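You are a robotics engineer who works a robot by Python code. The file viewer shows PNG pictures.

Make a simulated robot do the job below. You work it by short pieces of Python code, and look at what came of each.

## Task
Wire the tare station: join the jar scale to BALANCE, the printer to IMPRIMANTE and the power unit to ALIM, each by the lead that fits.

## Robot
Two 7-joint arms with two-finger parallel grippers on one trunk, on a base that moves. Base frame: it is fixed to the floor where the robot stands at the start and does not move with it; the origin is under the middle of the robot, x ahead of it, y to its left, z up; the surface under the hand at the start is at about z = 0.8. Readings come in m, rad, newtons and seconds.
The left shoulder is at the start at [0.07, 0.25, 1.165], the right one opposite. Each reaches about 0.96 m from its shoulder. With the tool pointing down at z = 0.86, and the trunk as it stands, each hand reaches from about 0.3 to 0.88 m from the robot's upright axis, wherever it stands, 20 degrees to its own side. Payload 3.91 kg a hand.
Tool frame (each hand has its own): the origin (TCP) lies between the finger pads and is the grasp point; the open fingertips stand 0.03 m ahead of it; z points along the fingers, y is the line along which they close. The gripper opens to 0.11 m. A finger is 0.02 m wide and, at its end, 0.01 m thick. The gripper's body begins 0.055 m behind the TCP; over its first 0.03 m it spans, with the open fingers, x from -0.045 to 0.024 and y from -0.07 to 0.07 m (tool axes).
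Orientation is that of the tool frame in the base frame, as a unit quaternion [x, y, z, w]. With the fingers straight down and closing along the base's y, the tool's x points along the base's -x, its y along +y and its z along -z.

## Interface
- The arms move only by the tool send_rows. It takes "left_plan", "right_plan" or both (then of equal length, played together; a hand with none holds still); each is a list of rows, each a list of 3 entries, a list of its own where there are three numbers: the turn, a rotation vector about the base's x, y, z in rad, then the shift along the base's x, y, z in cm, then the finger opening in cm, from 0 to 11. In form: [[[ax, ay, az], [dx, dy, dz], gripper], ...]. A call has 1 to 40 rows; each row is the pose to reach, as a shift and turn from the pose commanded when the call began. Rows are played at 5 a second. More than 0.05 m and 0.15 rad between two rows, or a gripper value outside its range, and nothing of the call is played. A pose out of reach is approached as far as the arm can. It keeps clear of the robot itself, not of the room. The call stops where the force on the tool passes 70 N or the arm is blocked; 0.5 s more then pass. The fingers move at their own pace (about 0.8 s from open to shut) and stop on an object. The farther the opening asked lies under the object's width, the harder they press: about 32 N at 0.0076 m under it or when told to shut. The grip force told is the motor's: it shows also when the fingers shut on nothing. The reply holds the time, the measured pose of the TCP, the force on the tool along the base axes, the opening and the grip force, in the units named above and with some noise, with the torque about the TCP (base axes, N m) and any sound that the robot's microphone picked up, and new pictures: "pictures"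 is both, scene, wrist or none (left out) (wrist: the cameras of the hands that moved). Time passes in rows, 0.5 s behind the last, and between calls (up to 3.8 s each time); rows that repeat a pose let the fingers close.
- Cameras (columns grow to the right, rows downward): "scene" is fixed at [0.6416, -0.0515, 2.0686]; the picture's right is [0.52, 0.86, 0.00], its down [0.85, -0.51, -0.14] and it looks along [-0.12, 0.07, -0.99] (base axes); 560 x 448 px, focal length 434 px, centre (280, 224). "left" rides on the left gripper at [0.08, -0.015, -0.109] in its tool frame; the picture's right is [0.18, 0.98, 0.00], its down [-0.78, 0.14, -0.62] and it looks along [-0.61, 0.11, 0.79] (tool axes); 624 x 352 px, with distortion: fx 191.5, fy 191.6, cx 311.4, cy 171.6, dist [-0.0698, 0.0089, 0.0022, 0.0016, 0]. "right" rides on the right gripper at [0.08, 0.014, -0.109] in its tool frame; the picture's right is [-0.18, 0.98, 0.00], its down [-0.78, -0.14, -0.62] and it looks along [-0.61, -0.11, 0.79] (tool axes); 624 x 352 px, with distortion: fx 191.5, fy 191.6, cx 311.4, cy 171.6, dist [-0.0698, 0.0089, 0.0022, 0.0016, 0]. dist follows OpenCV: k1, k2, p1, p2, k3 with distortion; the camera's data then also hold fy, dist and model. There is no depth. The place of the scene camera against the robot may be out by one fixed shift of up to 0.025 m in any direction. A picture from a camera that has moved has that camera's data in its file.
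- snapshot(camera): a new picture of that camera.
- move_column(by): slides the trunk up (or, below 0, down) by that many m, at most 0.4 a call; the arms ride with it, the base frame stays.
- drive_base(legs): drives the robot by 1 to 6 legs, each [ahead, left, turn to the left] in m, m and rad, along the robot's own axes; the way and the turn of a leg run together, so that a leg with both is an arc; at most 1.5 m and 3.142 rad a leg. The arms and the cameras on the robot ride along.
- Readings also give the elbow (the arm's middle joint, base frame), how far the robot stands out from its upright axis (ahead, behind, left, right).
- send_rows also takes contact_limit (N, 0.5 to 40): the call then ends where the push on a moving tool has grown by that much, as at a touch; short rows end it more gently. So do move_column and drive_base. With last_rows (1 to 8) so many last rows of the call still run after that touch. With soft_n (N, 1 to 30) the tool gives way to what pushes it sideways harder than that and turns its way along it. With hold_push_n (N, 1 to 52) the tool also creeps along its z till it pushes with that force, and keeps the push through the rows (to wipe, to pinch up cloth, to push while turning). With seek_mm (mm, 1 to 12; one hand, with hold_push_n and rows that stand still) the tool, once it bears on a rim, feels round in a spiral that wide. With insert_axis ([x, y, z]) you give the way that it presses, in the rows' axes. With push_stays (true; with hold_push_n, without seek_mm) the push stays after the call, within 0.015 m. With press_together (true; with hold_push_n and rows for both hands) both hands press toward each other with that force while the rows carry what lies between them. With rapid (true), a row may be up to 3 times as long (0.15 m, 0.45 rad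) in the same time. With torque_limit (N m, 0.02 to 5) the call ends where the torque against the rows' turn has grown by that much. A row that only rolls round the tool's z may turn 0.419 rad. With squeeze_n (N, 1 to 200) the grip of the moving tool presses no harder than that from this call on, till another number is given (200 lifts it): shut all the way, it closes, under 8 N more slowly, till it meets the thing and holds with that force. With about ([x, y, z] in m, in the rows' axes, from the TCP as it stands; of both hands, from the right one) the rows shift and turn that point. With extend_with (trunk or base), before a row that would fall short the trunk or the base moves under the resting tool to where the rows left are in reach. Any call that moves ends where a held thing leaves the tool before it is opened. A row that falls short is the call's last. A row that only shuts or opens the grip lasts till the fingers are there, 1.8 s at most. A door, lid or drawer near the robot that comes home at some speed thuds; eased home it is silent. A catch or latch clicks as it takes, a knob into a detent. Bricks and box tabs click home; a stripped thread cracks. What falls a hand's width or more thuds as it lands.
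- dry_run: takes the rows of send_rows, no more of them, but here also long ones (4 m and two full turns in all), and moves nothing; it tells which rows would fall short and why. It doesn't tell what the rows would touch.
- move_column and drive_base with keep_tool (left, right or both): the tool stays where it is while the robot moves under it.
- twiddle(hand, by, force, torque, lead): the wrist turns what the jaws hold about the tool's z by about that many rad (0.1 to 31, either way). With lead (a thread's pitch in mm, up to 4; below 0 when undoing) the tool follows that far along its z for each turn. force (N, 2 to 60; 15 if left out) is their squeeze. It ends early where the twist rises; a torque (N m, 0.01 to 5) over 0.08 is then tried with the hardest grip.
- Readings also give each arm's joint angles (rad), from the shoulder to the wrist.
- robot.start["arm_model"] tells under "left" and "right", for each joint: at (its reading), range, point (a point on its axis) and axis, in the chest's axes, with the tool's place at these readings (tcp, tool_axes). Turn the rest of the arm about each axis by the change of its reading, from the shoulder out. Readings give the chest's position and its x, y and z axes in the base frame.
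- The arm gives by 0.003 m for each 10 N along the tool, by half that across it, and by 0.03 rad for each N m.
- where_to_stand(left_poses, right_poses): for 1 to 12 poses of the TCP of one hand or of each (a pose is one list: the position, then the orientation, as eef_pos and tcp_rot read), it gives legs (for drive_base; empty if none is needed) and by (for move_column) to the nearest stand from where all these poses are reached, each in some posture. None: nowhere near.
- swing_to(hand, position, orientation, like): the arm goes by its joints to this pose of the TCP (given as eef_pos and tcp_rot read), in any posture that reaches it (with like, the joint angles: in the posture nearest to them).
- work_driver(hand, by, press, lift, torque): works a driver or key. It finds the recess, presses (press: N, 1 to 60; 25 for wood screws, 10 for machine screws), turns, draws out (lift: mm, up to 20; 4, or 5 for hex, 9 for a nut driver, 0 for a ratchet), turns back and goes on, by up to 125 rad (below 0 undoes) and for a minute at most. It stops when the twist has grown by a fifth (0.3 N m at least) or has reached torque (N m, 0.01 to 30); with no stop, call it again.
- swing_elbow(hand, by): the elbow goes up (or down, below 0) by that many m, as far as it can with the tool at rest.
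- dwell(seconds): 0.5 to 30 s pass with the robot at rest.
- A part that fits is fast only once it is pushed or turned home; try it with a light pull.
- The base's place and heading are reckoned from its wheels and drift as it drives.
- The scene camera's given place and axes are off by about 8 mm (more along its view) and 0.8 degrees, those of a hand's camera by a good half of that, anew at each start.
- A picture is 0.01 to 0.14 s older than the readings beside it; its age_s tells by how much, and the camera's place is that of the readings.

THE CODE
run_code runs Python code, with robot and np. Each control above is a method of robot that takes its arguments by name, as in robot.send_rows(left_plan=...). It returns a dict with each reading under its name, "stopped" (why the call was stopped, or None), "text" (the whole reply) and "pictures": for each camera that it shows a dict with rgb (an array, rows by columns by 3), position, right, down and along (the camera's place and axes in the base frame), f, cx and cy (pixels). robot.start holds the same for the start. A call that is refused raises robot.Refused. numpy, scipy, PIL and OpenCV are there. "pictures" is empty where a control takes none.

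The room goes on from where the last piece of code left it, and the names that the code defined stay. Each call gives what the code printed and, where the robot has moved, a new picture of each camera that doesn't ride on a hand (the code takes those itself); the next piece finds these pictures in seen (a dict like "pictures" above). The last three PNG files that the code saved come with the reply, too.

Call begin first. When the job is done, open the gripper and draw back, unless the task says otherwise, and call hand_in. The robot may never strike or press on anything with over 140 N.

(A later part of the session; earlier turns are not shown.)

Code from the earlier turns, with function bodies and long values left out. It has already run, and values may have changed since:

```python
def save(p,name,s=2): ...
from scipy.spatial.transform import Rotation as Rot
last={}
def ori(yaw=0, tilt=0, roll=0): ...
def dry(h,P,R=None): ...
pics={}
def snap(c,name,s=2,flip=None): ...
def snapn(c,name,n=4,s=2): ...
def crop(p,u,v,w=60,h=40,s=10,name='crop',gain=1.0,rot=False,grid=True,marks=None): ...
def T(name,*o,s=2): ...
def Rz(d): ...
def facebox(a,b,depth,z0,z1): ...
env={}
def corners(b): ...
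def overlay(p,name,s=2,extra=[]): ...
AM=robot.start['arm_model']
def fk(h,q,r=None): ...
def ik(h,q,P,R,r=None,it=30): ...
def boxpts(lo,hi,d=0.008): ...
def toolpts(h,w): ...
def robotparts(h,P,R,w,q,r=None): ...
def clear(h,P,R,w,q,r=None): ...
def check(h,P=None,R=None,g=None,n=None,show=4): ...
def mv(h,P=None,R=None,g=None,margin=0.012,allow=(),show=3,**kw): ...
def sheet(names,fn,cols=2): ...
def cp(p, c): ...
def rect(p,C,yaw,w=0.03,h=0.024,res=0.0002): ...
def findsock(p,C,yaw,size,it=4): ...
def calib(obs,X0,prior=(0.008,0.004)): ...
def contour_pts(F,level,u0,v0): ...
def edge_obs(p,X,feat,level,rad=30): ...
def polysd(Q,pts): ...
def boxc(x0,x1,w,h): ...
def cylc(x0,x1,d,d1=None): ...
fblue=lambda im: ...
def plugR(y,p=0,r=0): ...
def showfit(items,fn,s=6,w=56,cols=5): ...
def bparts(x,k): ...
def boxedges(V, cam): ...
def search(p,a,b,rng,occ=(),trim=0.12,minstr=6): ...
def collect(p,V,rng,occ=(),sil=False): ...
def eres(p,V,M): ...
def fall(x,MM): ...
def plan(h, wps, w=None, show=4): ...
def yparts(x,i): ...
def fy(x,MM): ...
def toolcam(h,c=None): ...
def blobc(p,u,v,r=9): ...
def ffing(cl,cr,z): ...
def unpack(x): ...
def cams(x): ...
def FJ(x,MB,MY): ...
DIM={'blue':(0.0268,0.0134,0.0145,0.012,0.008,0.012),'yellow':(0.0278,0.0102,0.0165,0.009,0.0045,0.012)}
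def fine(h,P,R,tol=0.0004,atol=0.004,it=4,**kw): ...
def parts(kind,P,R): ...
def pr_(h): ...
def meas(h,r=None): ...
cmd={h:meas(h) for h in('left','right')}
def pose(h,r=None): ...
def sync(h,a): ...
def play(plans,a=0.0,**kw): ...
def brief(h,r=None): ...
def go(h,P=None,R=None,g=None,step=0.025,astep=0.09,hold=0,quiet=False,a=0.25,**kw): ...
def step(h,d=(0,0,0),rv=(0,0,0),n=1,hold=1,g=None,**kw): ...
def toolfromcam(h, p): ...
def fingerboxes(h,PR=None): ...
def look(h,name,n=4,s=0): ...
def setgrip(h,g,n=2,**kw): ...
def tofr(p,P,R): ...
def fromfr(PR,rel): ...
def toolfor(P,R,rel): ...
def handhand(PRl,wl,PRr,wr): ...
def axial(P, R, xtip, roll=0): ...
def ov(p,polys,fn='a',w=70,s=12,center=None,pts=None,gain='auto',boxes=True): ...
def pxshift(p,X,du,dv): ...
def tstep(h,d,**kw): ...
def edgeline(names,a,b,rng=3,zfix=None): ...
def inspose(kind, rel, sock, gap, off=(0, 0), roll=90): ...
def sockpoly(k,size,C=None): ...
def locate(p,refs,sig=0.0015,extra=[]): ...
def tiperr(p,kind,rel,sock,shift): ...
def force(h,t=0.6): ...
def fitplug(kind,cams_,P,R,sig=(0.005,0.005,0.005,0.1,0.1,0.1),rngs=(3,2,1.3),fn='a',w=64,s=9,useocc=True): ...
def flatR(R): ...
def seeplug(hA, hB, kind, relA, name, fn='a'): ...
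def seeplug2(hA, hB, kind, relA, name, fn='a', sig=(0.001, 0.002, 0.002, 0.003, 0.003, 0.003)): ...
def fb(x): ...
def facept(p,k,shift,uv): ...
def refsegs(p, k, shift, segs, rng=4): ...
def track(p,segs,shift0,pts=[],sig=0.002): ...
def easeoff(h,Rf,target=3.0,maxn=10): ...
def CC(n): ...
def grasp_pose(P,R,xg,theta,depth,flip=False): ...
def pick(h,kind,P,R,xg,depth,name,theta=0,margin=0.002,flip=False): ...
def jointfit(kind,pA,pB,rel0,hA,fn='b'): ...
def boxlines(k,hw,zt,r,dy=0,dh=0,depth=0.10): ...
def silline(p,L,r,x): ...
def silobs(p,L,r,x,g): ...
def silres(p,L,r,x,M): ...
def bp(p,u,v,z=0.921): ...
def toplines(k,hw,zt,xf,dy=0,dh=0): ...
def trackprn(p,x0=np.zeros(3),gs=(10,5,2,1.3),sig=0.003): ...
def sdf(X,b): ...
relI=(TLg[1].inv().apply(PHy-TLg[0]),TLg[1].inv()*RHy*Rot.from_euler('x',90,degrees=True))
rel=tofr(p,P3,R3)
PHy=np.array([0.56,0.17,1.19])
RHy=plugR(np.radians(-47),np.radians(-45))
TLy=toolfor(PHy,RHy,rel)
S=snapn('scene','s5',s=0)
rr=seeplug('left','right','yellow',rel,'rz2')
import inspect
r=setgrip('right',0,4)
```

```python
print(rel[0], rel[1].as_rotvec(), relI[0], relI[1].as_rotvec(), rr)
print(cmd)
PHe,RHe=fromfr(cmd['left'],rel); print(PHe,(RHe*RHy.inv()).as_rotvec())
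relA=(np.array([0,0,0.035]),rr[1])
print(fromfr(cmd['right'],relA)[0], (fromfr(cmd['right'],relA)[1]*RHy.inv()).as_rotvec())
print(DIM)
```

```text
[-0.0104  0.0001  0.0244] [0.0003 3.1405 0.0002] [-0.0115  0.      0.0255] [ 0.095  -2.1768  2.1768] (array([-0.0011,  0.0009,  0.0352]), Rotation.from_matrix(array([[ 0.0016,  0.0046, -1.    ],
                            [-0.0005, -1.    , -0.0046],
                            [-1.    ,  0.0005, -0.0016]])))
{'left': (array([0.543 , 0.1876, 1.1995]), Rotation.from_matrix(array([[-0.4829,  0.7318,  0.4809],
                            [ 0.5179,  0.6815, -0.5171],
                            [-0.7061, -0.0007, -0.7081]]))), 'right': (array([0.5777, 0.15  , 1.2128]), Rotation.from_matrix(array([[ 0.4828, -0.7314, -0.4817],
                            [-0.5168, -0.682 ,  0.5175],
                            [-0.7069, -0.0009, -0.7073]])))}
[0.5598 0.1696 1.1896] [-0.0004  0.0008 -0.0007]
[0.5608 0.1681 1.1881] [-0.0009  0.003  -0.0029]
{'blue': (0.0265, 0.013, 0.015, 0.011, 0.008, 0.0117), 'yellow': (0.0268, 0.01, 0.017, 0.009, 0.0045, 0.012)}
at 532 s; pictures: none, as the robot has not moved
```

```python
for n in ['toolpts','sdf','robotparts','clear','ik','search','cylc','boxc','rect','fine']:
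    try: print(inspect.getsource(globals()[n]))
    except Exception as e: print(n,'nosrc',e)
for k,v in env.items(): print(k,[ (x.as_euler('ZYX',degrees=True).round(1) if isinstance(x,Rot) else np.round(x,4)) for x in v])
```

```text
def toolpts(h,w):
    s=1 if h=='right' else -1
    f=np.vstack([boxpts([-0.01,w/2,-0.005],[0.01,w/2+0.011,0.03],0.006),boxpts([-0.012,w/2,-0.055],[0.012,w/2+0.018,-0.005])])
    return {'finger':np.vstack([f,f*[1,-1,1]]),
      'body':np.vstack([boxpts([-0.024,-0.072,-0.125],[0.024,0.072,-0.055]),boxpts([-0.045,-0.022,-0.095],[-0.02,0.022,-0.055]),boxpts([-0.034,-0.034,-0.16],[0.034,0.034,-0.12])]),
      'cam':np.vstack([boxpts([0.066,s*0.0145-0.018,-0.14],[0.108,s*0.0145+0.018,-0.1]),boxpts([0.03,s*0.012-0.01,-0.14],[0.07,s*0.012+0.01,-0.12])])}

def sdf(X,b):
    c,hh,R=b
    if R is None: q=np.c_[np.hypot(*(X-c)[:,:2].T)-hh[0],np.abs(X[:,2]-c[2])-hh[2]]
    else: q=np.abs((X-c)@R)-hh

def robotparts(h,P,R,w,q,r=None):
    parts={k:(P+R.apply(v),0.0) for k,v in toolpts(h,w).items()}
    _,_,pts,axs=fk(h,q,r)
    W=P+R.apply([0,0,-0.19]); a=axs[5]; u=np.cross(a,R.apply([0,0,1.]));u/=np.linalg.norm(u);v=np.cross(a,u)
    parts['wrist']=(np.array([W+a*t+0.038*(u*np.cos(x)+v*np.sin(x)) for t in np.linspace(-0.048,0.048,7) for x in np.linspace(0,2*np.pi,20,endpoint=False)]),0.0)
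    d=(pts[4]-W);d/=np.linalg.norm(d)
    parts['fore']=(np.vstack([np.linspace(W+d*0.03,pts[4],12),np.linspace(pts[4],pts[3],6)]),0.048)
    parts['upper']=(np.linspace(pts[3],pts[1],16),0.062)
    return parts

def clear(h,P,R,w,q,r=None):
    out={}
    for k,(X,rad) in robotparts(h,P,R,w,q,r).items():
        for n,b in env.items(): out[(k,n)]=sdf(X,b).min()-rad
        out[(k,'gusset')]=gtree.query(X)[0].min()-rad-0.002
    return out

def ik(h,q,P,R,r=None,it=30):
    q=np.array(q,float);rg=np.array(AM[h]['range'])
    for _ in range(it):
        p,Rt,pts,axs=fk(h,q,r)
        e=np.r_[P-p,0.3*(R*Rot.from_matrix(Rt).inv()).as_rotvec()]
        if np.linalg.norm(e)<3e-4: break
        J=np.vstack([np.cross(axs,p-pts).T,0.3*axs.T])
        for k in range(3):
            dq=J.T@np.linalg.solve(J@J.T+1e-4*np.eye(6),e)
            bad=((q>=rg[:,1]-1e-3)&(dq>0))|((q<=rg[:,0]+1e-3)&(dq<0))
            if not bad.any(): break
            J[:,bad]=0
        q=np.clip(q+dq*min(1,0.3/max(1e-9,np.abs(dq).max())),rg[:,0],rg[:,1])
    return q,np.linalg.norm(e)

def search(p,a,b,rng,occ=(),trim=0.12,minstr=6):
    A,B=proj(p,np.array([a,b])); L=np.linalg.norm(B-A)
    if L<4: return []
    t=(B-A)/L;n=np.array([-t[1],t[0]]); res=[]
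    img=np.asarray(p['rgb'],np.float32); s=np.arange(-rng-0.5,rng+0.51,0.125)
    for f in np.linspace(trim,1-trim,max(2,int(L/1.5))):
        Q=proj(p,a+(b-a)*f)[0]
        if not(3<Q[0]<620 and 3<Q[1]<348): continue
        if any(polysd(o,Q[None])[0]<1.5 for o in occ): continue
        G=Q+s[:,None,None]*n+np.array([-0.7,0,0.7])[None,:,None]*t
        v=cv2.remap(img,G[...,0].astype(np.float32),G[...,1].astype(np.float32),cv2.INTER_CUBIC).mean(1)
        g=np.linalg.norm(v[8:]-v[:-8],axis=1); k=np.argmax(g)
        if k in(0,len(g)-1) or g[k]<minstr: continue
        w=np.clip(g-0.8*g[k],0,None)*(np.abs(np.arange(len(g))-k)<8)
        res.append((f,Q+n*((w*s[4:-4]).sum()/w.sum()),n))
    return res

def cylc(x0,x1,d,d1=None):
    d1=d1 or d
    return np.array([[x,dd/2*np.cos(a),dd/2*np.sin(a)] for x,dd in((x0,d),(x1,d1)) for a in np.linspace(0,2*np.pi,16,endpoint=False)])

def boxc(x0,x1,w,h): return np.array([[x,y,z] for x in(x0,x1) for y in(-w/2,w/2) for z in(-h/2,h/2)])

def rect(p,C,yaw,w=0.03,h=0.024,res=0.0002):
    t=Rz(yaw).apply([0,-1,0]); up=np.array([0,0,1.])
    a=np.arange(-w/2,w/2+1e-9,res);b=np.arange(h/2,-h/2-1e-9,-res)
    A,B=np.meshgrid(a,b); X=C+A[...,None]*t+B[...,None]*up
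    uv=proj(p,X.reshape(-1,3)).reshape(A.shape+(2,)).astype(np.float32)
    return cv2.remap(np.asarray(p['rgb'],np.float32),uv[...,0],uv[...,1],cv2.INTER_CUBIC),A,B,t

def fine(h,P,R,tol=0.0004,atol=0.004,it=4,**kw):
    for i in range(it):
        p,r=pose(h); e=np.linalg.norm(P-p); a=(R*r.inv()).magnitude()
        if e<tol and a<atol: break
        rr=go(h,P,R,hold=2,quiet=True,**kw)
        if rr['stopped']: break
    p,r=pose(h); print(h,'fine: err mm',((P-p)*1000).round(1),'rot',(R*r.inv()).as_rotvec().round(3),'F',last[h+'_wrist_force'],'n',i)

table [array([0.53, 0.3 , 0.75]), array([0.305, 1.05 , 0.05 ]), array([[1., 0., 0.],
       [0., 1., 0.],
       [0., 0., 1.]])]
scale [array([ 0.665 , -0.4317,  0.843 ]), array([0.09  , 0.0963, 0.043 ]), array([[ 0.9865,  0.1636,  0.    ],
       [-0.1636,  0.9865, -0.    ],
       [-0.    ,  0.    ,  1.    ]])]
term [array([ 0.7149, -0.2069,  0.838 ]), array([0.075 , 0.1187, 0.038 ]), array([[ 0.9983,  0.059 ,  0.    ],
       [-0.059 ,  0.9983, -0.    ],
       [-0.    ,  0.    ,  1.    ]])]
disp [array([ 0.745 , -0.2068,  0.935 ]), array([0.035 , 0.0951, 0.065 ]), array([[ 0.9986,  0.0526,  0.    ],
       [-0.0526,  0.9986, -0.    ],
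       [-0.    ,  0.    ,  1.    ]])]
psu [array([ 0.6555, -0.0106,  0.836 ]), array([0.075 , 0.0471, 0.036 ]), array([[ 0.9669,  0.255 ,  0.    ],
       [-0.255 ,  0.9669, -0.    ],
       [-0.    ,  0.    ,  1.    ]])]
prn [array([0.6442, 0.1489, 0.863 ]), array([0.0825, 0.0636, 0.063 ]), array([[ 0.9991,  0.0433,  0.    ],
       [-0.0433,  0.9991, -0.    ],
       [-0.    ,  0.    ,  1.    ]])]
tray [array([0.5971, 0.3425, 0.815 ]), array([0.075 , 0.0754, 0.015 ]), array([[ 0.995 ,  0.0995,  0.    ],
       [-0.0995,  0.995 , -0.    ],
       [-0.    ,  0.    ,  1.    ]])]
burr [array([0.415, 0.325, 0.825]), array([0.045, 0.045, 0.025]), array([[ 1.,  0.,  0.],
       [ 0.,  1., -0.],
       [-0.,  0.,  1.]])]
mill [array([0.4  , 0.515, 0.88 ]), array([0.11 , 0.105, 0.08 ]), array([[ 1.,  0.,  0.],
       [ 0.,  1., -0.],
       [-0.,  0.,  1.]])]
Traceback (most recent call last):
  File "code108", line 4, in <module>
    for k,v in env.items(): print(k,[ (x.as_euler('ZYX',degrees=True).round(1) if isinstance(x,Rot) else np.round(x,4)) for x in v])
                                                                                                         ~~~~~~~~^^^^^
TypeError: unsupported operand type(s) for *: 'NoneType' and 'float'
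at 532 s; pictures: none, as the robot has not moved
```

```python
setgrip('left',3.6,4); brief('left'); brief('right')
ax=RHy.apply([1,0,0])
TLg=grasp_pose(PHe,RHy,-0.0115,5,0.0055)
print(TLg[0]-cmd['left'][0],(TLg[1]*cmd['left'][1].inv()).as_rotvec())
Pb=TLg[0]-0.006*ax
print(handhand((Pb,TLg[1]),0.036,cmd['right'],0.0098))
Rr90=Rot.from_rotvec(-np.pi/2*ax)*cmd['right'][1]
for a_ in (0,30,45,60,90):
    print(a_,handhand((Pb,TLg[1]),0.036,(cmd['right'][0],Rot.from_rotvec(-np.radians(a_)*ax)*cmd['right'][1]),0.0098))
dry('right',cmd['right'][0],Rr90)
```

```text
left t 533.6 pos [0.5424 0.1865 1.199 ] cmd-meas [0.6 1.1 0.5] F [-0.3, -0.4, 0.5] T [-0.02, -0.02, -0.01] w 0.036 gf 0.0 stop None
right t 533.6 pos [0.5779 0.1493 1.2131] cmd-meas [-0.2  0.7 -0.3] F [-0.3, -1.3, -0.1] T [-0.01, -0.02, -0.01] w 0.0098 gf 31.6 stop None
[-0.0015  0.0017 -0.0023] [-0.0644 -0.0609  0.0007]
[('finger/finger', 13), ('body/finger', 74), ('body/body', 81), ('finger/body', 97)]
0 [('finger/finger', 13), ('body/finger', 74), ('body/body', 81), ('finger/body', 97)]
30 [('finger/finger', 12), ('body/finger', 67), ('body/body', 78), ('finger/body', 97)]
45 [('finger/finger', 12), ('body/finger', 64), ('body/body', 73), ('finger/body', 97)]
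60 [('finger/finger', 13), ('body/finger', 63), ('body/body', 71), ('finger/body', 97)]
90 [('finger/finger', 15), ('body/finger', 66), ('body/body', 71), ('finger/body', 97)]
every row is in reach
at 534 s; pictures: scene
```

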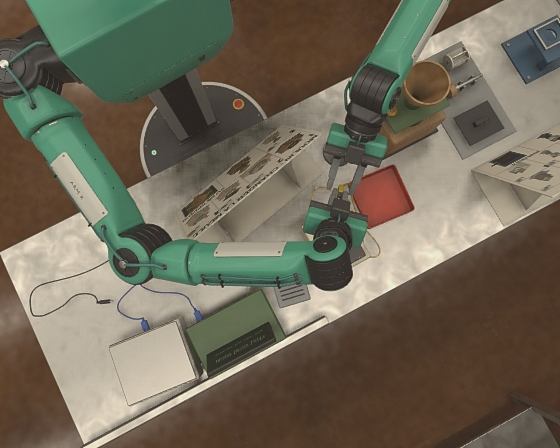

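```python
mv('left',Pb,TLg[1],step=0.004,astep=0.04,a=0.1)
zr=cmd['right'][1].apply([0,0,1])
Rr90=Rot.from_rotvec(np.pi/2*zr)*cmd['right'][1]
mv('right',cmd['right'][0],Rr90,astep=0.12,a=0.0)
rr2=seeplug2('right','left','yellow',relA,'L60',fn='a')
print(rr2[1].as_rotvec(), relI[1].as_rotvec(), (rr2[1]*relI[1].inv()).as_rotvec())
save(pics['L60c'],'b.png',2)
```

```text
clr [('cam-sign', 113, 1.0), ('body-sign', 146, 1.0), ('finger-sign', 147, 1.0)] ikerr 0.000 q [ 1.93  1.15 -1.91  2.24 -1.78  0.64 -2.73]
left t 534.6 pos [0.5399 0.1927 1.1942] cmd-meas [-1.2 -0.2 -1.1] F [-0.1, -0.1, -0.3] T [0.01, 0.0, -0.01] w 0.036 gf 0.2 stop None
  clr [('upper-sign', 106, 0.0), ('fore-sign', 120, 0.0), ('finger-sign', 178, 0.1)] ikerr 0.000 q [ 1.46  0.05 -1.22  1.14  2.06 -1.56  0.39]
right t 537.9 pos [0.5792 0.1503 1.2128] cmd-meas [-1.5 -0.3  0. ] F [-0.6, 0.5, -0.8] T [-0.02, 0.03, 0.0] w 0.0098 gf 31.8 stop None
fit d(mm) [-0.1 -0.7  1.5] rot [-0.  0. -0.] n [42] rms px 0.33
plug in left [-0.0172  0.0012  0.0278]
[-0.0938 -2.1707 -2.1738] [ 0.095  -2.1768  2.1768] [-3.1279 -0.0079  0.28  ]
at 539 s; pictures: scene, a.png, b.png
```

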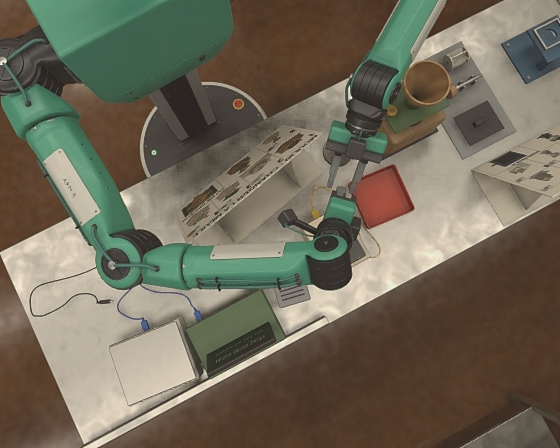

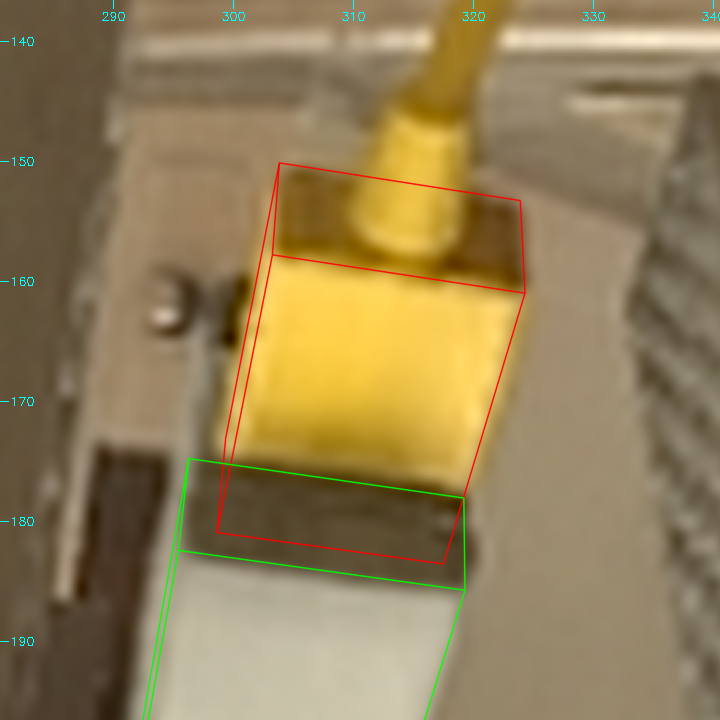

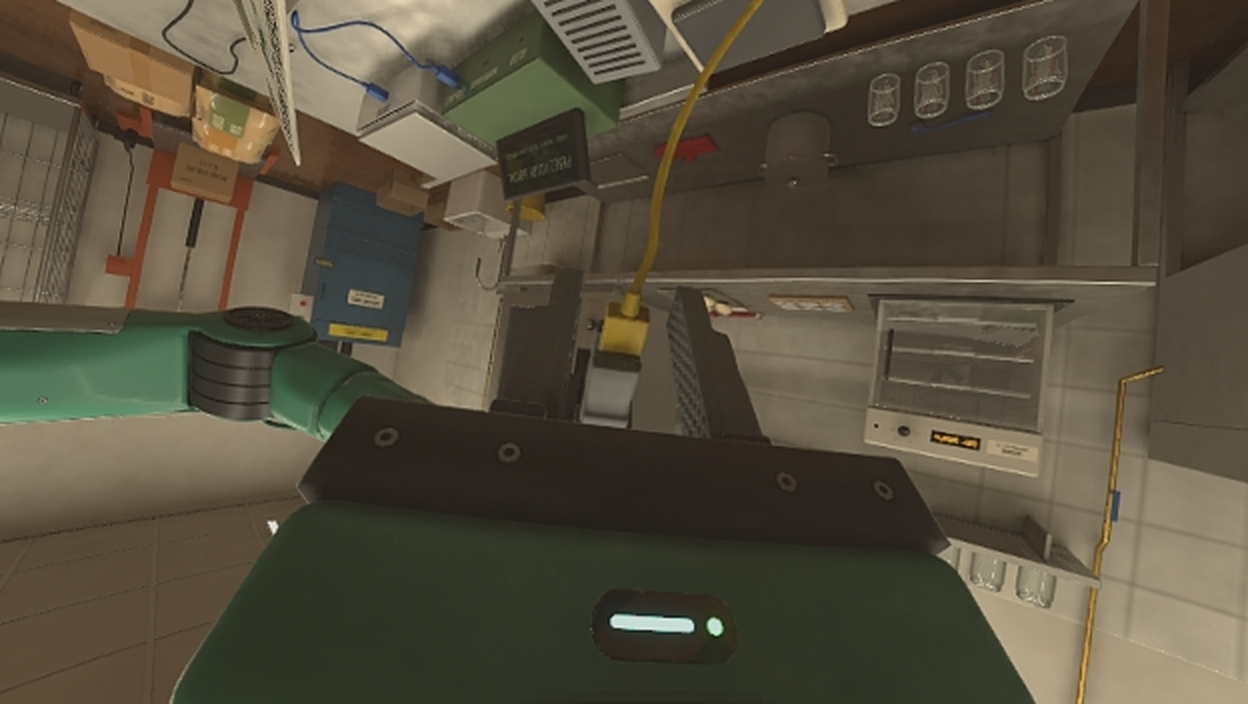

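```python
tstep('left',[-0.0062,0.0010,0.0018],n=3,contact_limit=4); brief('left')
rr2=seeplug2('right','left','yellow',relA,'L61',fn='a')
prr=look('right','R61'); save(prr,'b.png',2)
```

```text
left t 539.5 pos [0.5433 0.1906 1.1972] cmd-meas [-0.3 -1.4 -0.5] F [-0.1, 0.5, -0.1] T [0.02, -0.02, 0.0] w 0.036 gf 0.0 stop None
fit d(mm) [-0.  -0.8  1.4] rot [-0.  0.  0.] n [45] rms px 0.38
plug in left [-0.0111  0.0002  0.0258]
at 541 s; pictures: scene, a.png, b.png
```

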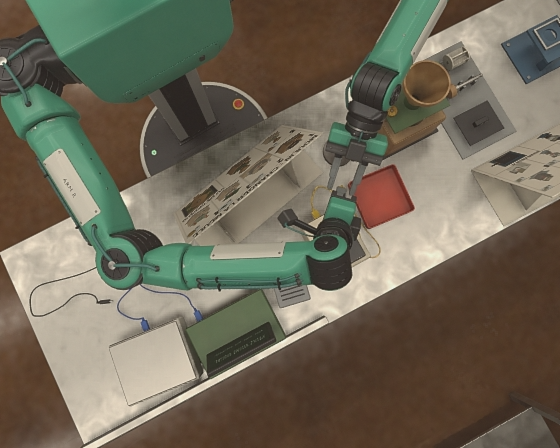

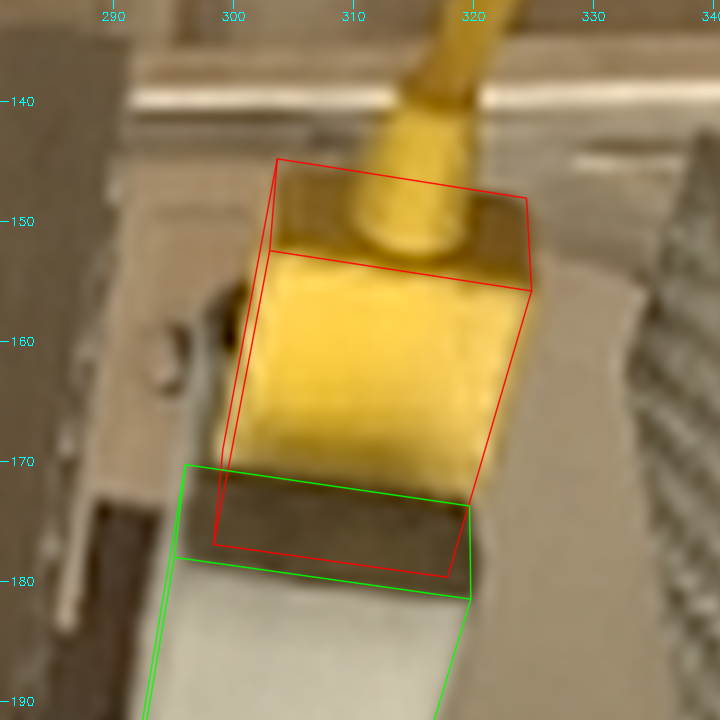

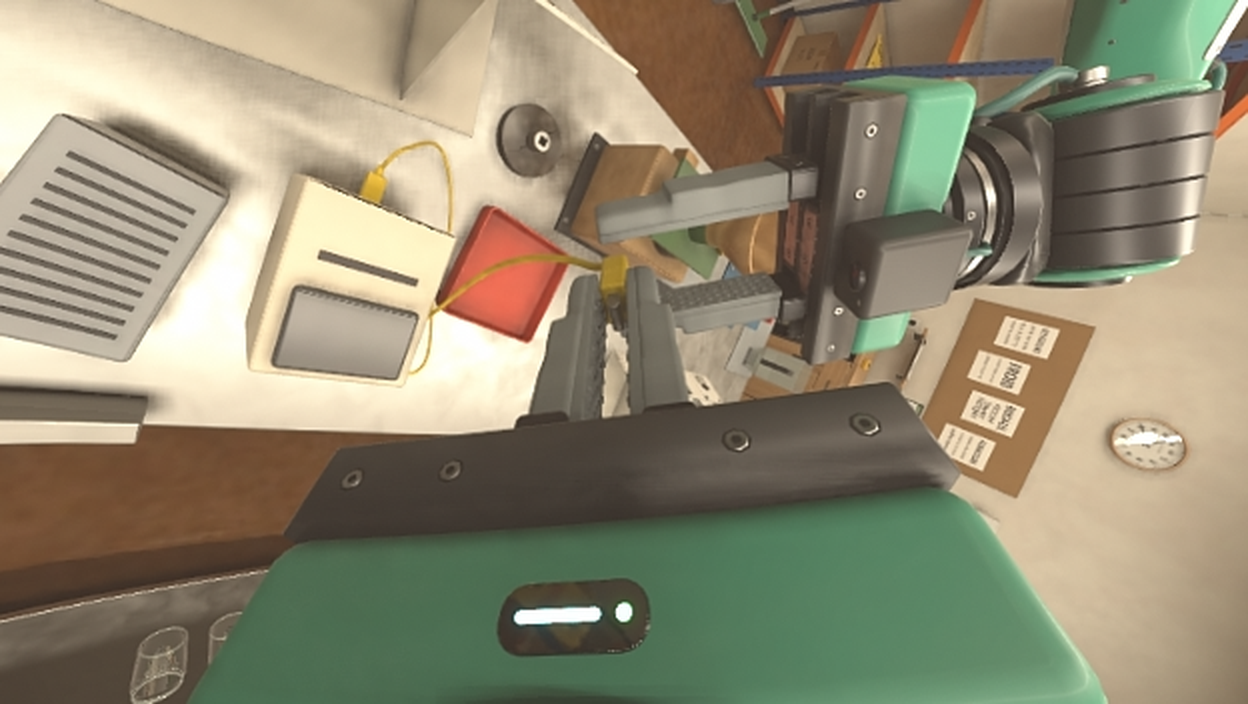

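```python
setgrip('left',2.2,3); setgrip('left',0,4); brief('left'); brief('right')
if 0.016<last['left_width']<0.018:
    setgrip('right',2.6,4); brief('left'); brief('right')
pl=look('left','L62'); 
P_,R_=fromfr(pl['tool'],(np.array([-0.0111,0,0.0255]),relI[1])); pa=parts('yellow',P_,R_); ov(pl,[pa[0],pa[2]],'a',w=64,s=11)
```

```text
left t 542.7 pos [0.5433 0.1905 1.1971] cmd-meas [-0.3 -1.3 -0.4] F [1.6, 1.5, 0.1] T [0.03, -0.06, 0.01] w 0.0167 gf 32.1 stop None
right t 542.7 pos [0.5787 0.149  1.213 ] cmd-meas [-1.   1.  -0.2] F [-2.3, -1.4, -0.4] T [-0.01, 0.05, 0.1] w 0.0097 gf 32.4 stop None
left t 543.9 pos [0.5429 0.1903 1.1971] cmd-meas [ 0.1 -1.1 -0.4] F [0.7, 0.0, -0.1] T [-0.01, 0.0, 0.02] w 0.0167 gf 31.8 stop None
right t 543.9 pos [0.5791 0.1486 1.213 ] cmd-meas [-1.4  1.4 -0.2] F [-0.4, 0.0, 0.1] T [-0.01, 0.0, 0.01] w 0.0257 gf 0.0 stop None
at 544 s; pictures: scene, a.png
```

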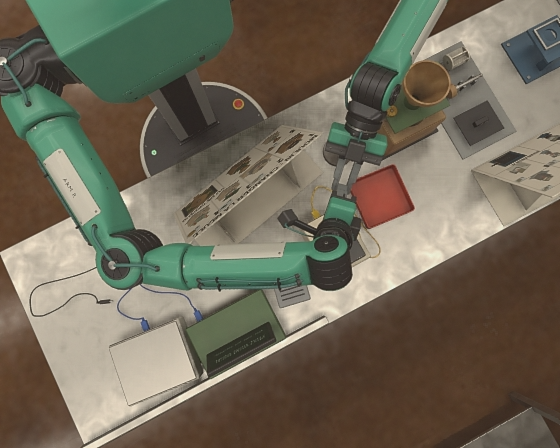

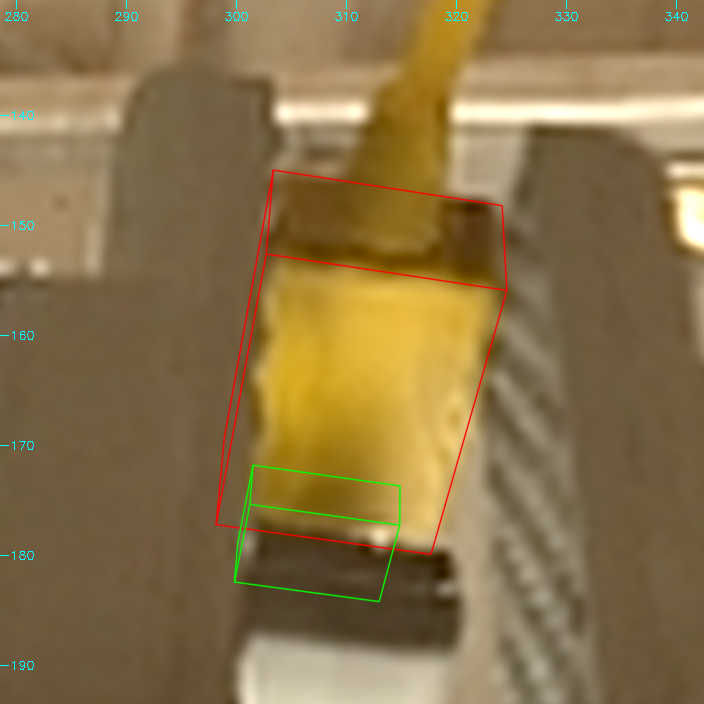

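```python
Pr,Rr=cmd['right']
mv('right',Pr+Rr.apply([0,0,-0.035]),Rr,step=0.008,a=0.0)
pl=look('left','L63'); prr=look('right','R63')
relY2=jointfit('yellow',pl,prr,(np.array([-0.0111,0,0.0255]),relI[1]),'left',fn='a')
```

```text
clr [('upper-sign', 144, 0.3), ('fore-sign', 158, 0.3), ('finger-sign', 189, 0.3)] ikerr 0.000 q [ 1.5   0.06 -1.2   1.09  2.09 -1.62  0.36]
right t 545.8 pos [0.5953 0.1321 1.2386] cmd-meas [-0.8 -0.2 -1. ] F [0.5, 0.1, -0.8] T [0.0, 0.03, -0.01] w 0.0257 gf 0.1 stop None
joint [-0.8 -0.   1.3  0.8  0.7  1.5] 0.002 [-0.0119 -0.      0.0268]
at 547 s; pictures: scene, a.png
```

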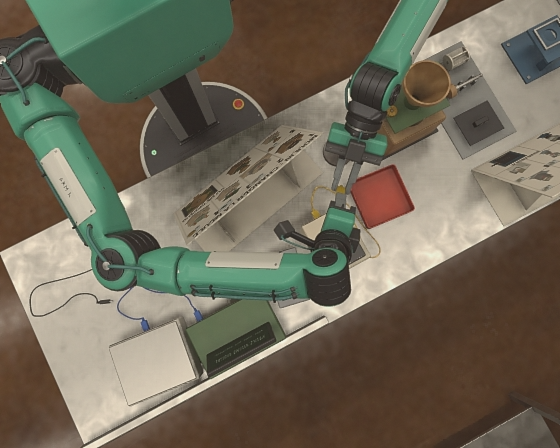

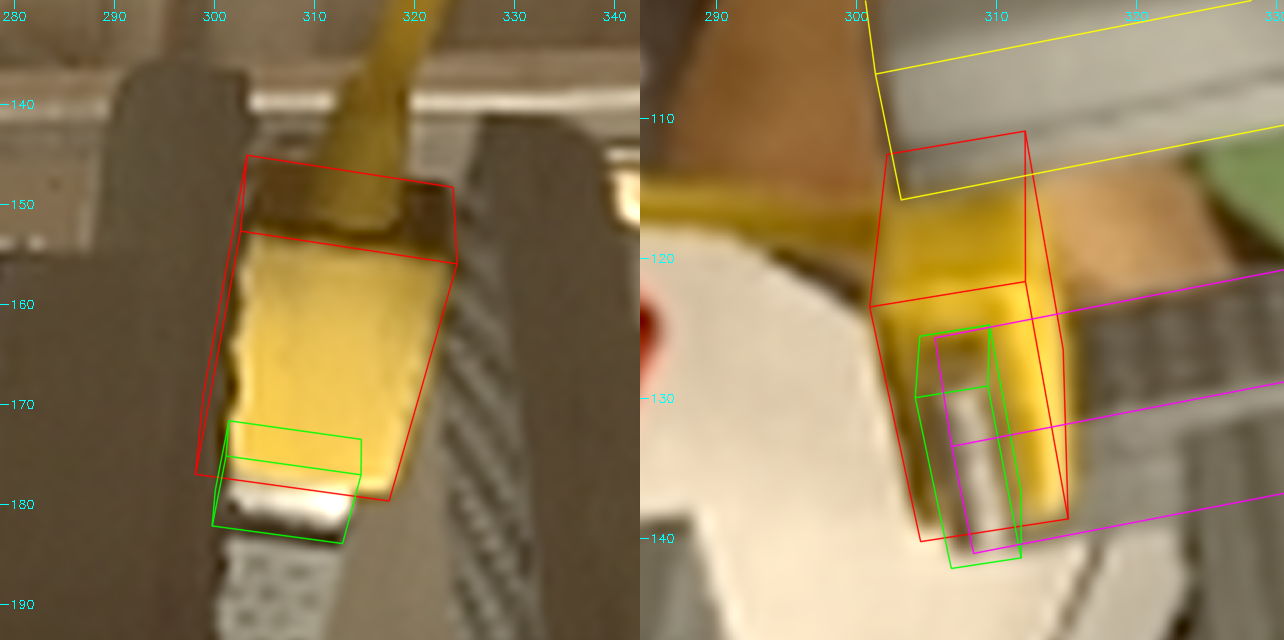

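```python
Pr,Rr=cmd['right']; print(Rr.as_matrix().round(2))
wp=[(Pr+[0.0,-0.08,0.03],Rr),((0.55,-0.15,1.27),ori(20,0)),((0.42,-0.45,1.2),ori(0,0))]
plan('right',wp)
for P,R in wp[1:2]: print((R*Rr.inv()).as_rotvec())
print(last['right_joint angles'], AM['right']['range'])
```

```text
[[-0.73 -0.48 -0.48]
 [-0.68  0.52  0.52]
 [-0.    0.71 -0.71]]
[0.5945 0.0519 1.2676] [('upper-sign', 157, 0.1), ('fore-sign', 171, 0.1), ('finger-sign', 208, 0.1), ('upper-gusset', 243, 0.1)] e0.000 [ 1.51  0.22 -1.15  1.22  2.14 -1.69  0.39]
[ 0.55 -0.15  1.27] [('finger-sign', 185, 1.0), ('upper-sign', 198, 0.1), ('fore-sign', 211, 0.1), ('finger-gusset', 250, 0.9)] e0.000 [ 1.75  0.65 -1.35  1.78  1.78 -1.85  0.83]
[ 0.42 -0.45  1.2 ] [('finger-sign', 159, 0.3), ('body-sign', 228, 0.5), ('finger-gusset', 244, 0.2), ('finger-disp', 280, 0.0)] e0.000 [ 1.64  1.51 -1.35  2.11  1.72 -1.81  0.62]
[-0.6742 -0.4122 -0.3808]
[1.506, 0.056, -1.196, 1.093, 2.086, -1.618, 0.375] [[-1.15192, 2.96706], [-0.40143, 2.56563], [-2.56563, 2.56563], [0.03491, 2.51327], [-2.86234, 2.86234], [-2.00713, 2.00713], [-3.00197, 3.00197]]
at 547 s; pictures: none, as the robot has not moved
```

```python
for P,R in wp: mv('right',P,R,step=0.035,astep=0.12)
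print(last['right_joint angles'],last['right_elbow'])
p=look('right','R64'); save(p,'a.png',2)
p=look('left','L64'); save(p,'b.png',2)
```

```text
clr [('upper-sign', 157, 0.1), ('fore-sign', 171, 0.1), ('finger-sign', 208, 0.1)] ikerr 0.000 q [ 1.51  0.22 -1.15  1.22  2.14 -1.69  0.39]
right t 547.9 pos [0.5951 0.0508 1.2667] cmd-meas [-0.4  0.8  0.7] F [0.8, -0.7, -0.4] T [0.06, -0.02, -0.01] w 0.0257 gf 0.1 stop None
  clr [('finger-sign', 185, 1.0), ('upper-sign', 203, 0.1), ('fore-sign', 215, 0.1)] ikerr 0.000 q [ 1.76  0.64 -1.38  1.78  1.79 -1.83  0.83]
right t 550.4 pos [ 0.5504 -0.1483  1.2712] cmd-meas [-0.3 -1.3 -0.9] F [0.1, -0.8, 0.1] T [0.02, 0.03, -0.02] w 0.0257 gf 0.0 stop None
  clr [('finger-sign', 159, 0.3), ('body-sign', 228, 0.5), ('finger-gusset', 244, 0.2)] ikerr 0.000 q [ 1.75  1.5  -1.47  2.11  1.73 -1.8   0.63]
right t 553.6 pos [ 0.419  -0.4498  1.2025] cmd-meas [ 0.7 -0.2 -1.9] F [-0.3, 0.1, -1.2] T [0.02, 0.0, -0.01] w 0.0257 gf 0.1 stop None
[1.717, 1.499, -1.422, 2.121, 1.737, -1.813, 0.641] [0.1183, -0.648, 1.2975]
at 555 s; pictures: scene, a.png, b.png
```

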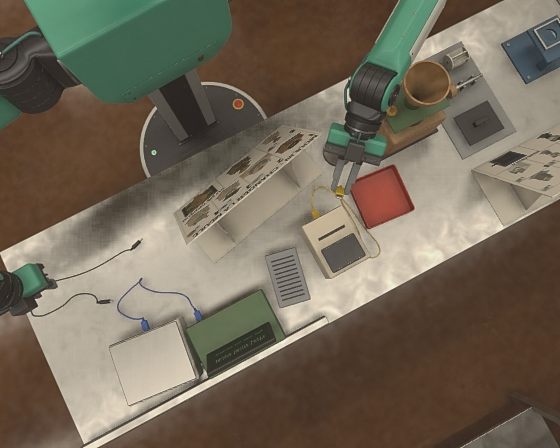

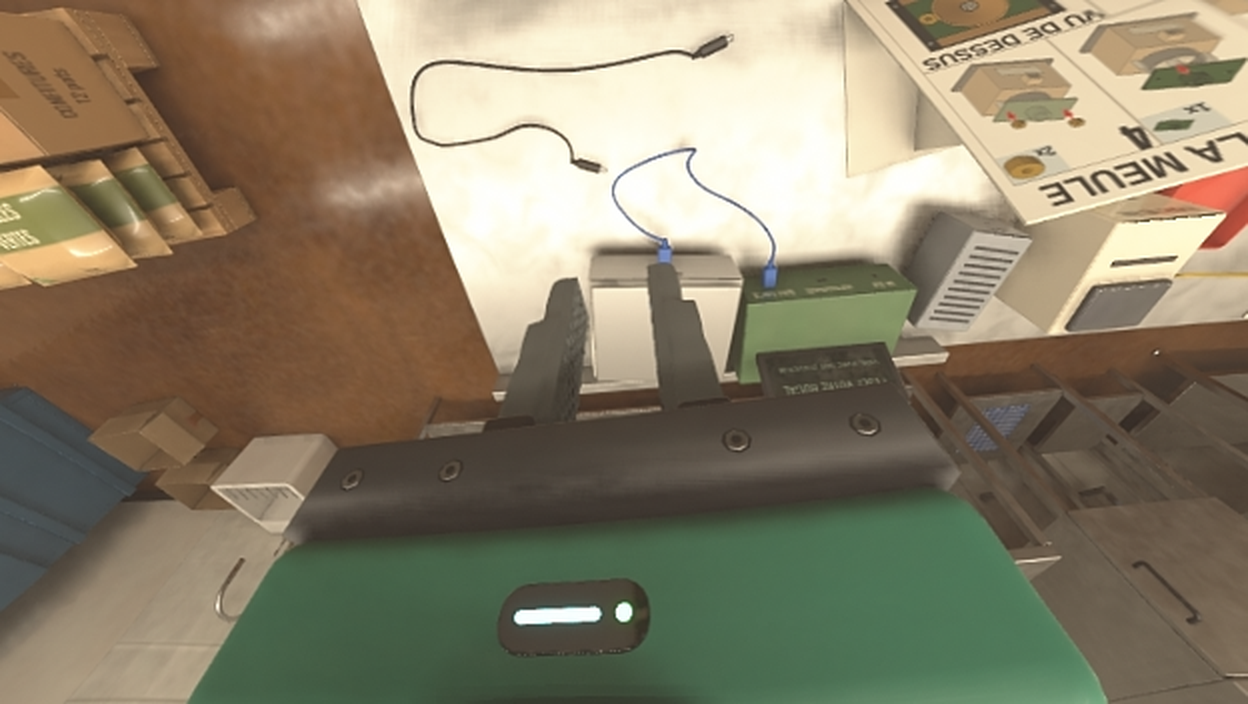

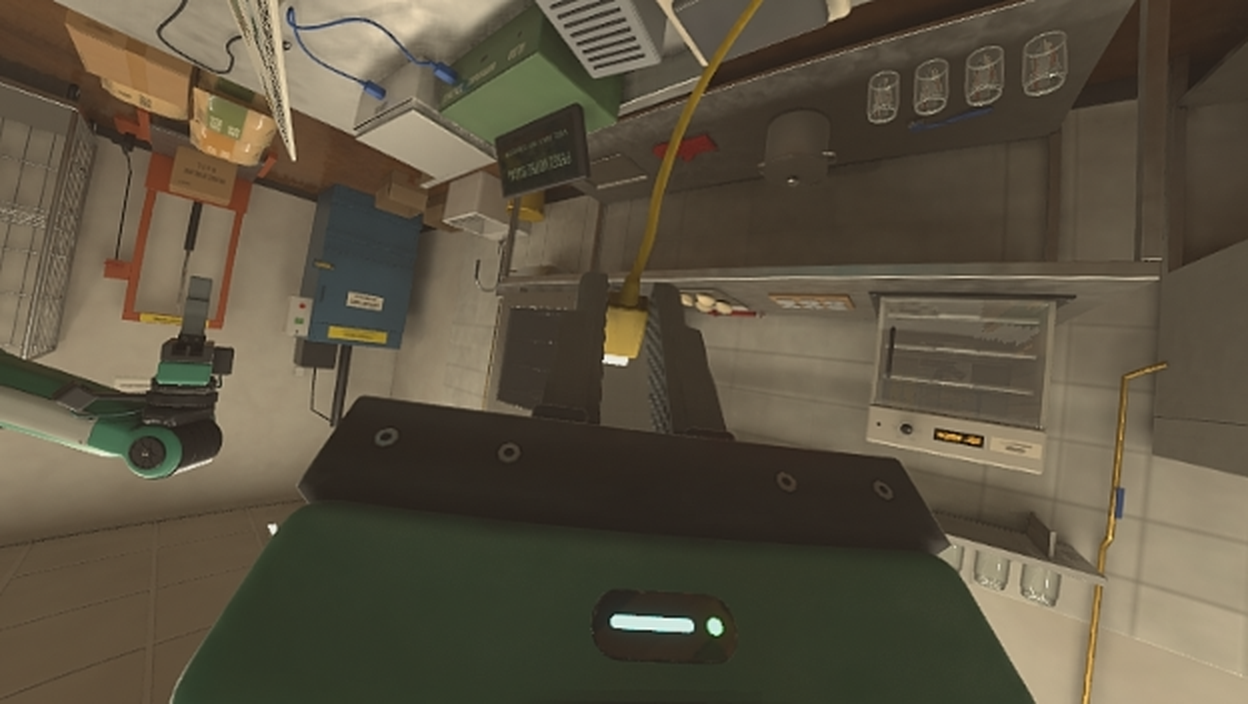

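```python
plan('left',[((0.49,0.26,1.42),ori(-10,18)),((0.55,-0.12,1.25),ori(-10,5)),((0.60,-0.22,1.06),ori(15,0)),((0.595,-0.215,0.92),ori(15,3))])
mv('left',(0.49,0.26,1.42),ori(-10,18),step=0.02,astep=0.08)
p=snapn('scene','S65',4); crop(p,330,220,200,160,5,'a',grid=False)
p=look('left','L65'); save(p,'b.png',2)
```

```text
[0.49 0.26 1.42] [('cam-sign', 129, 0.0), ('body-sign', 162, 0.0), ('finger-sign', 164, 0.0), ('cam-gusset', 213, 0.0)] e0.000 [ 2.45  0.93 -1.78  1.91 -1.14  1.65 -2.34]
[ 0.55 -0.12  1.25] [('finger-sign', 169, 1.0), ('finger-gusset', 235, 1.0), ('body-sign', 238, 1.0), ('finger-disp', 267, 1.0)] e0.000 [ 2.08  0.   -1.83  1.42 -1.1   1.39 -1.99]
[ 0.6  -0.22  1.06] [('finger-disp', 98, 1.0), ('body-sign', 100, 1.0), ('finger-sign', 102, 0.7), ('cam-sign', 117, 1.0)] e0.000 [ 1.74 -0.34 -2.02  0.91 -1.12  1.29 -1.73]
[ 0.595 -0.215  0.92 ] [('finger-term', 31, 1.0), ('body-disp', 66, 0.8), ('cam-sign', 67, 0.9), ('fore-sign', 67, 1.0)] e0.000 [ 1.53 -0.39 -2.17  0.84 -1.24  1.11 -1.7 ]
  clr [('cam-sign', 129, 0.0), ('body-sign', 162, 0.0), ('finger-sign', 164, 0.0)] ikerr 0.000 q [ 2.45  0.93 -1.78  1.91 -1.14  1.65 -2.34]
left t 558.2 pos [0.4896 0.2595 1.418 ] cmd-meas [0.3 0.4 1.5] F [0.3, -0.4, -1.0] T [0.03, 0.0, 0.02] w 0.0167 gf 31.3 stop None
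at 559 s; pictures: scene, S65.png, a.png, b.png
```

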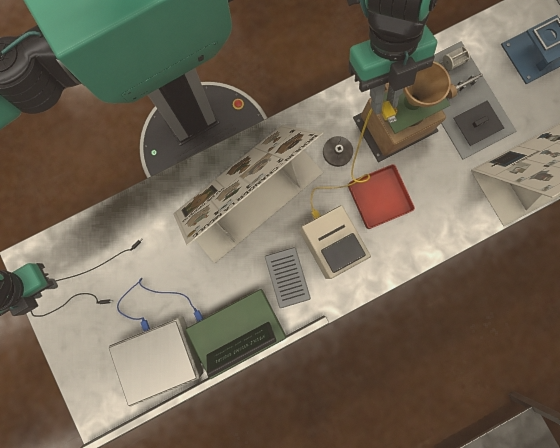

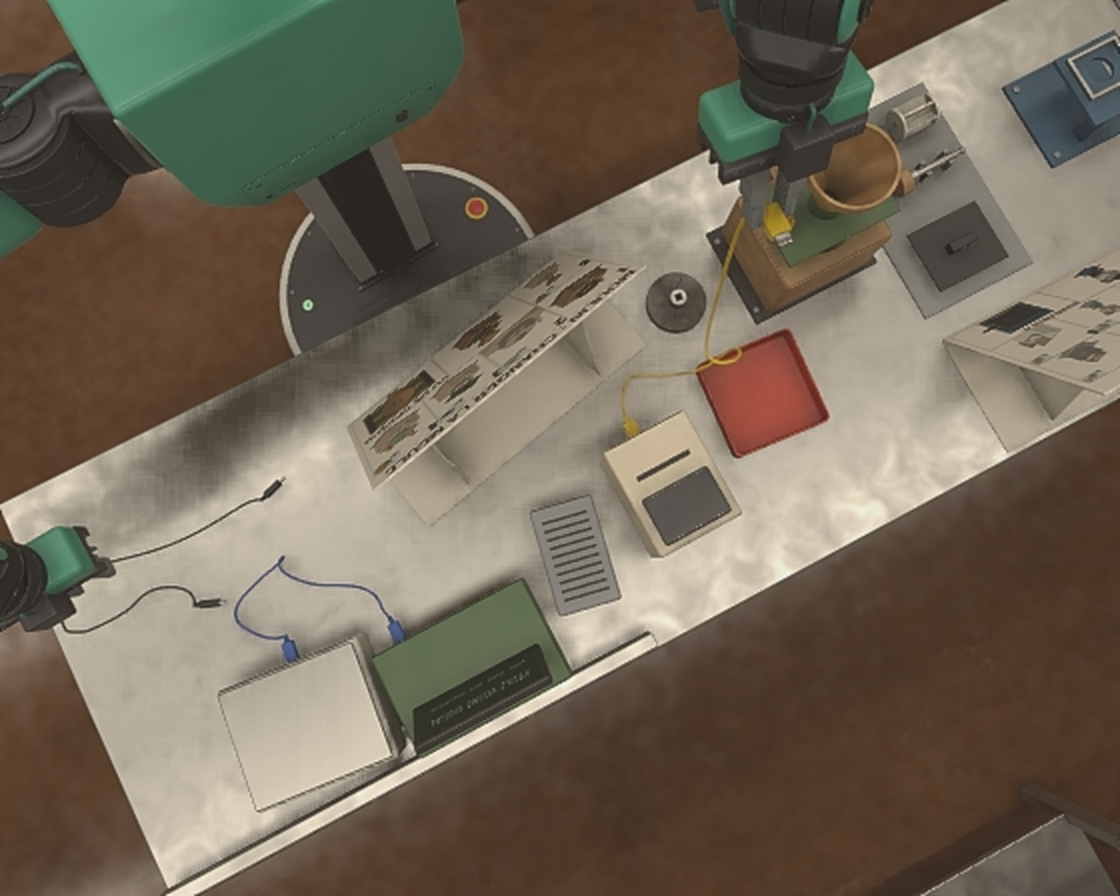

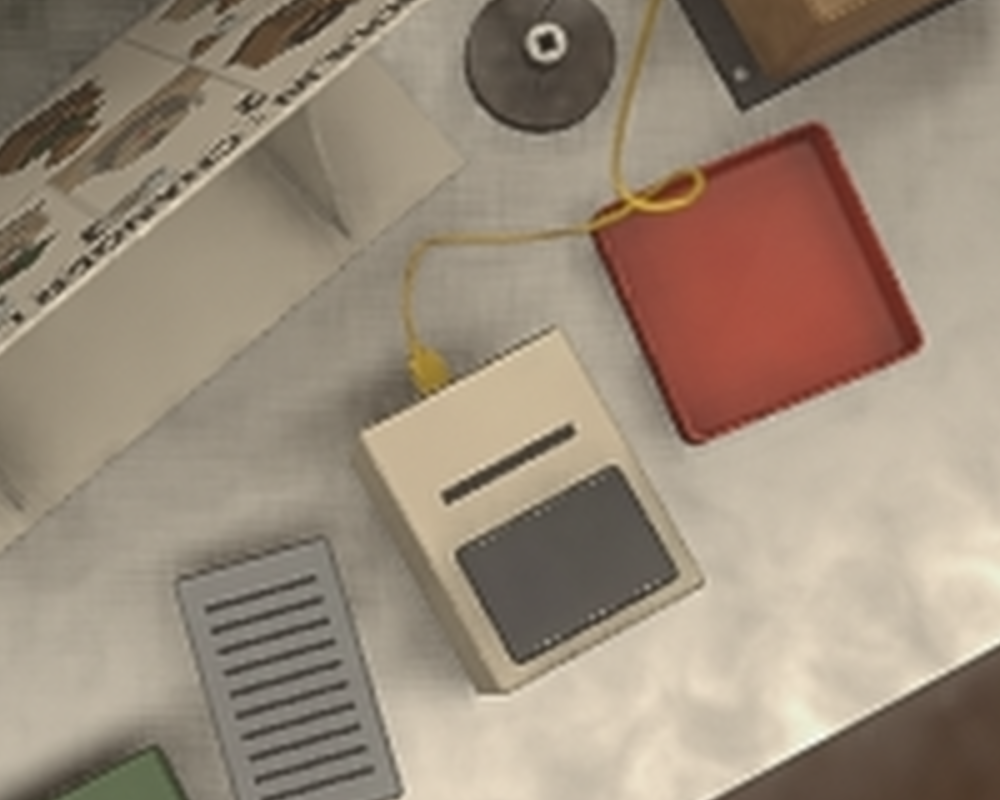

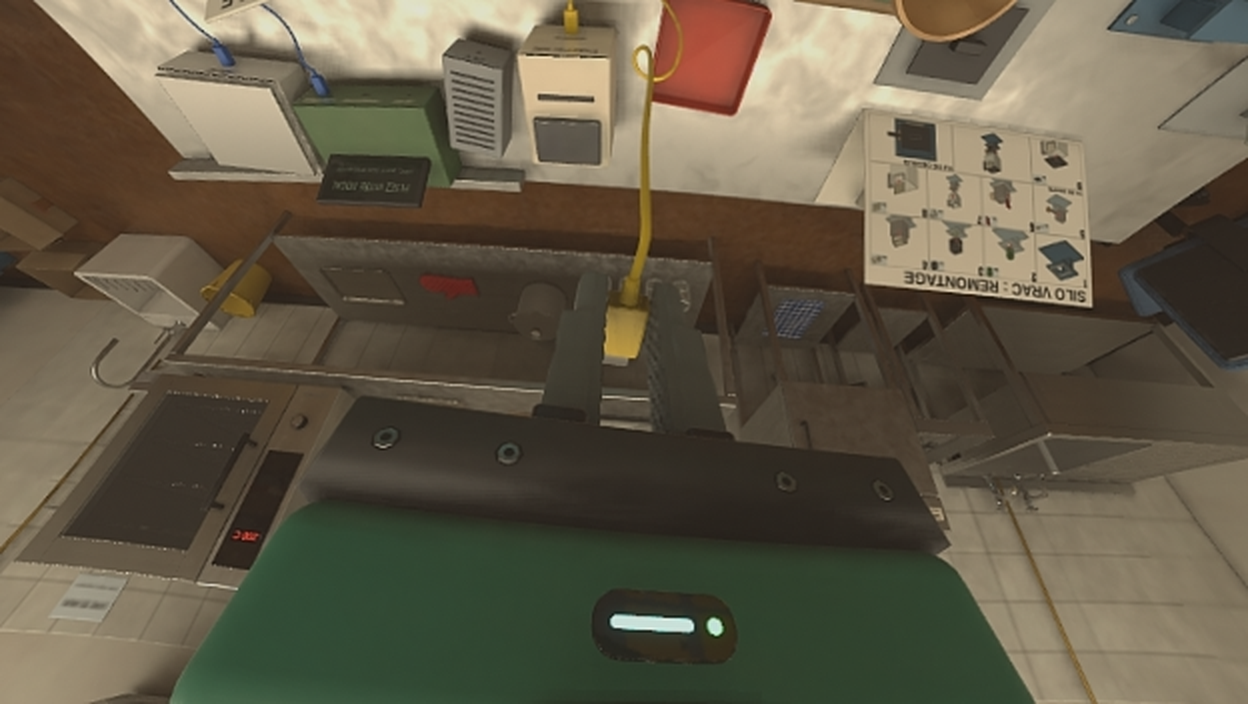

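```python
mv('left',(0.50,0.08,1.39),ori(-10,10),step=0.02,astep=0.08)
mv('left',(0.535,-0.12,1.27),ori(-10,5),step=0.02,astep=0.08)
p=snapn('scene','S66',4); crop(p,290,240,200,160,5,'a',grid=False)
p=look('left','L66'); save(p,'b.png',2)
```

```text
clr [('finger-sign', 297, 1.0), ('upper-sign', 330, 1.0), ('upper-funnel', 341, 0.1)] ikerr 0.000 q [ 2.34  0.51 -1.75  1.78 -1.03  1.56 -2.09]
left t 561.4 pos [0.501  0.0791 1.3899] cmd-meas [-0.8  0.7  0.1] F [0.0, -0.1, 1.0] T [-0.02, -0.02, 0.01] w 0.0167 gf 32.6 stop None
  clr [('finger-sign', 181, 1.0), ('finger-gusset', 246, 1.0), ('body-sign', 256, 1.0)] ikerr 0.000 q [ 2.13  0.01 -1.82  1.45 -1.06  1.4  -1.98]
left t 564.7 pos [ 0.535  -0.118   1.2699] cmd-meas [ 0.  -1.5  0.1] F [1.0, 0.6, -0.5] T [0.0, -0.01, 0.01] w 0.0167 gf 32.0 stop None
at 565 s; pictures: scene, S66.png, a.png, b.png
```

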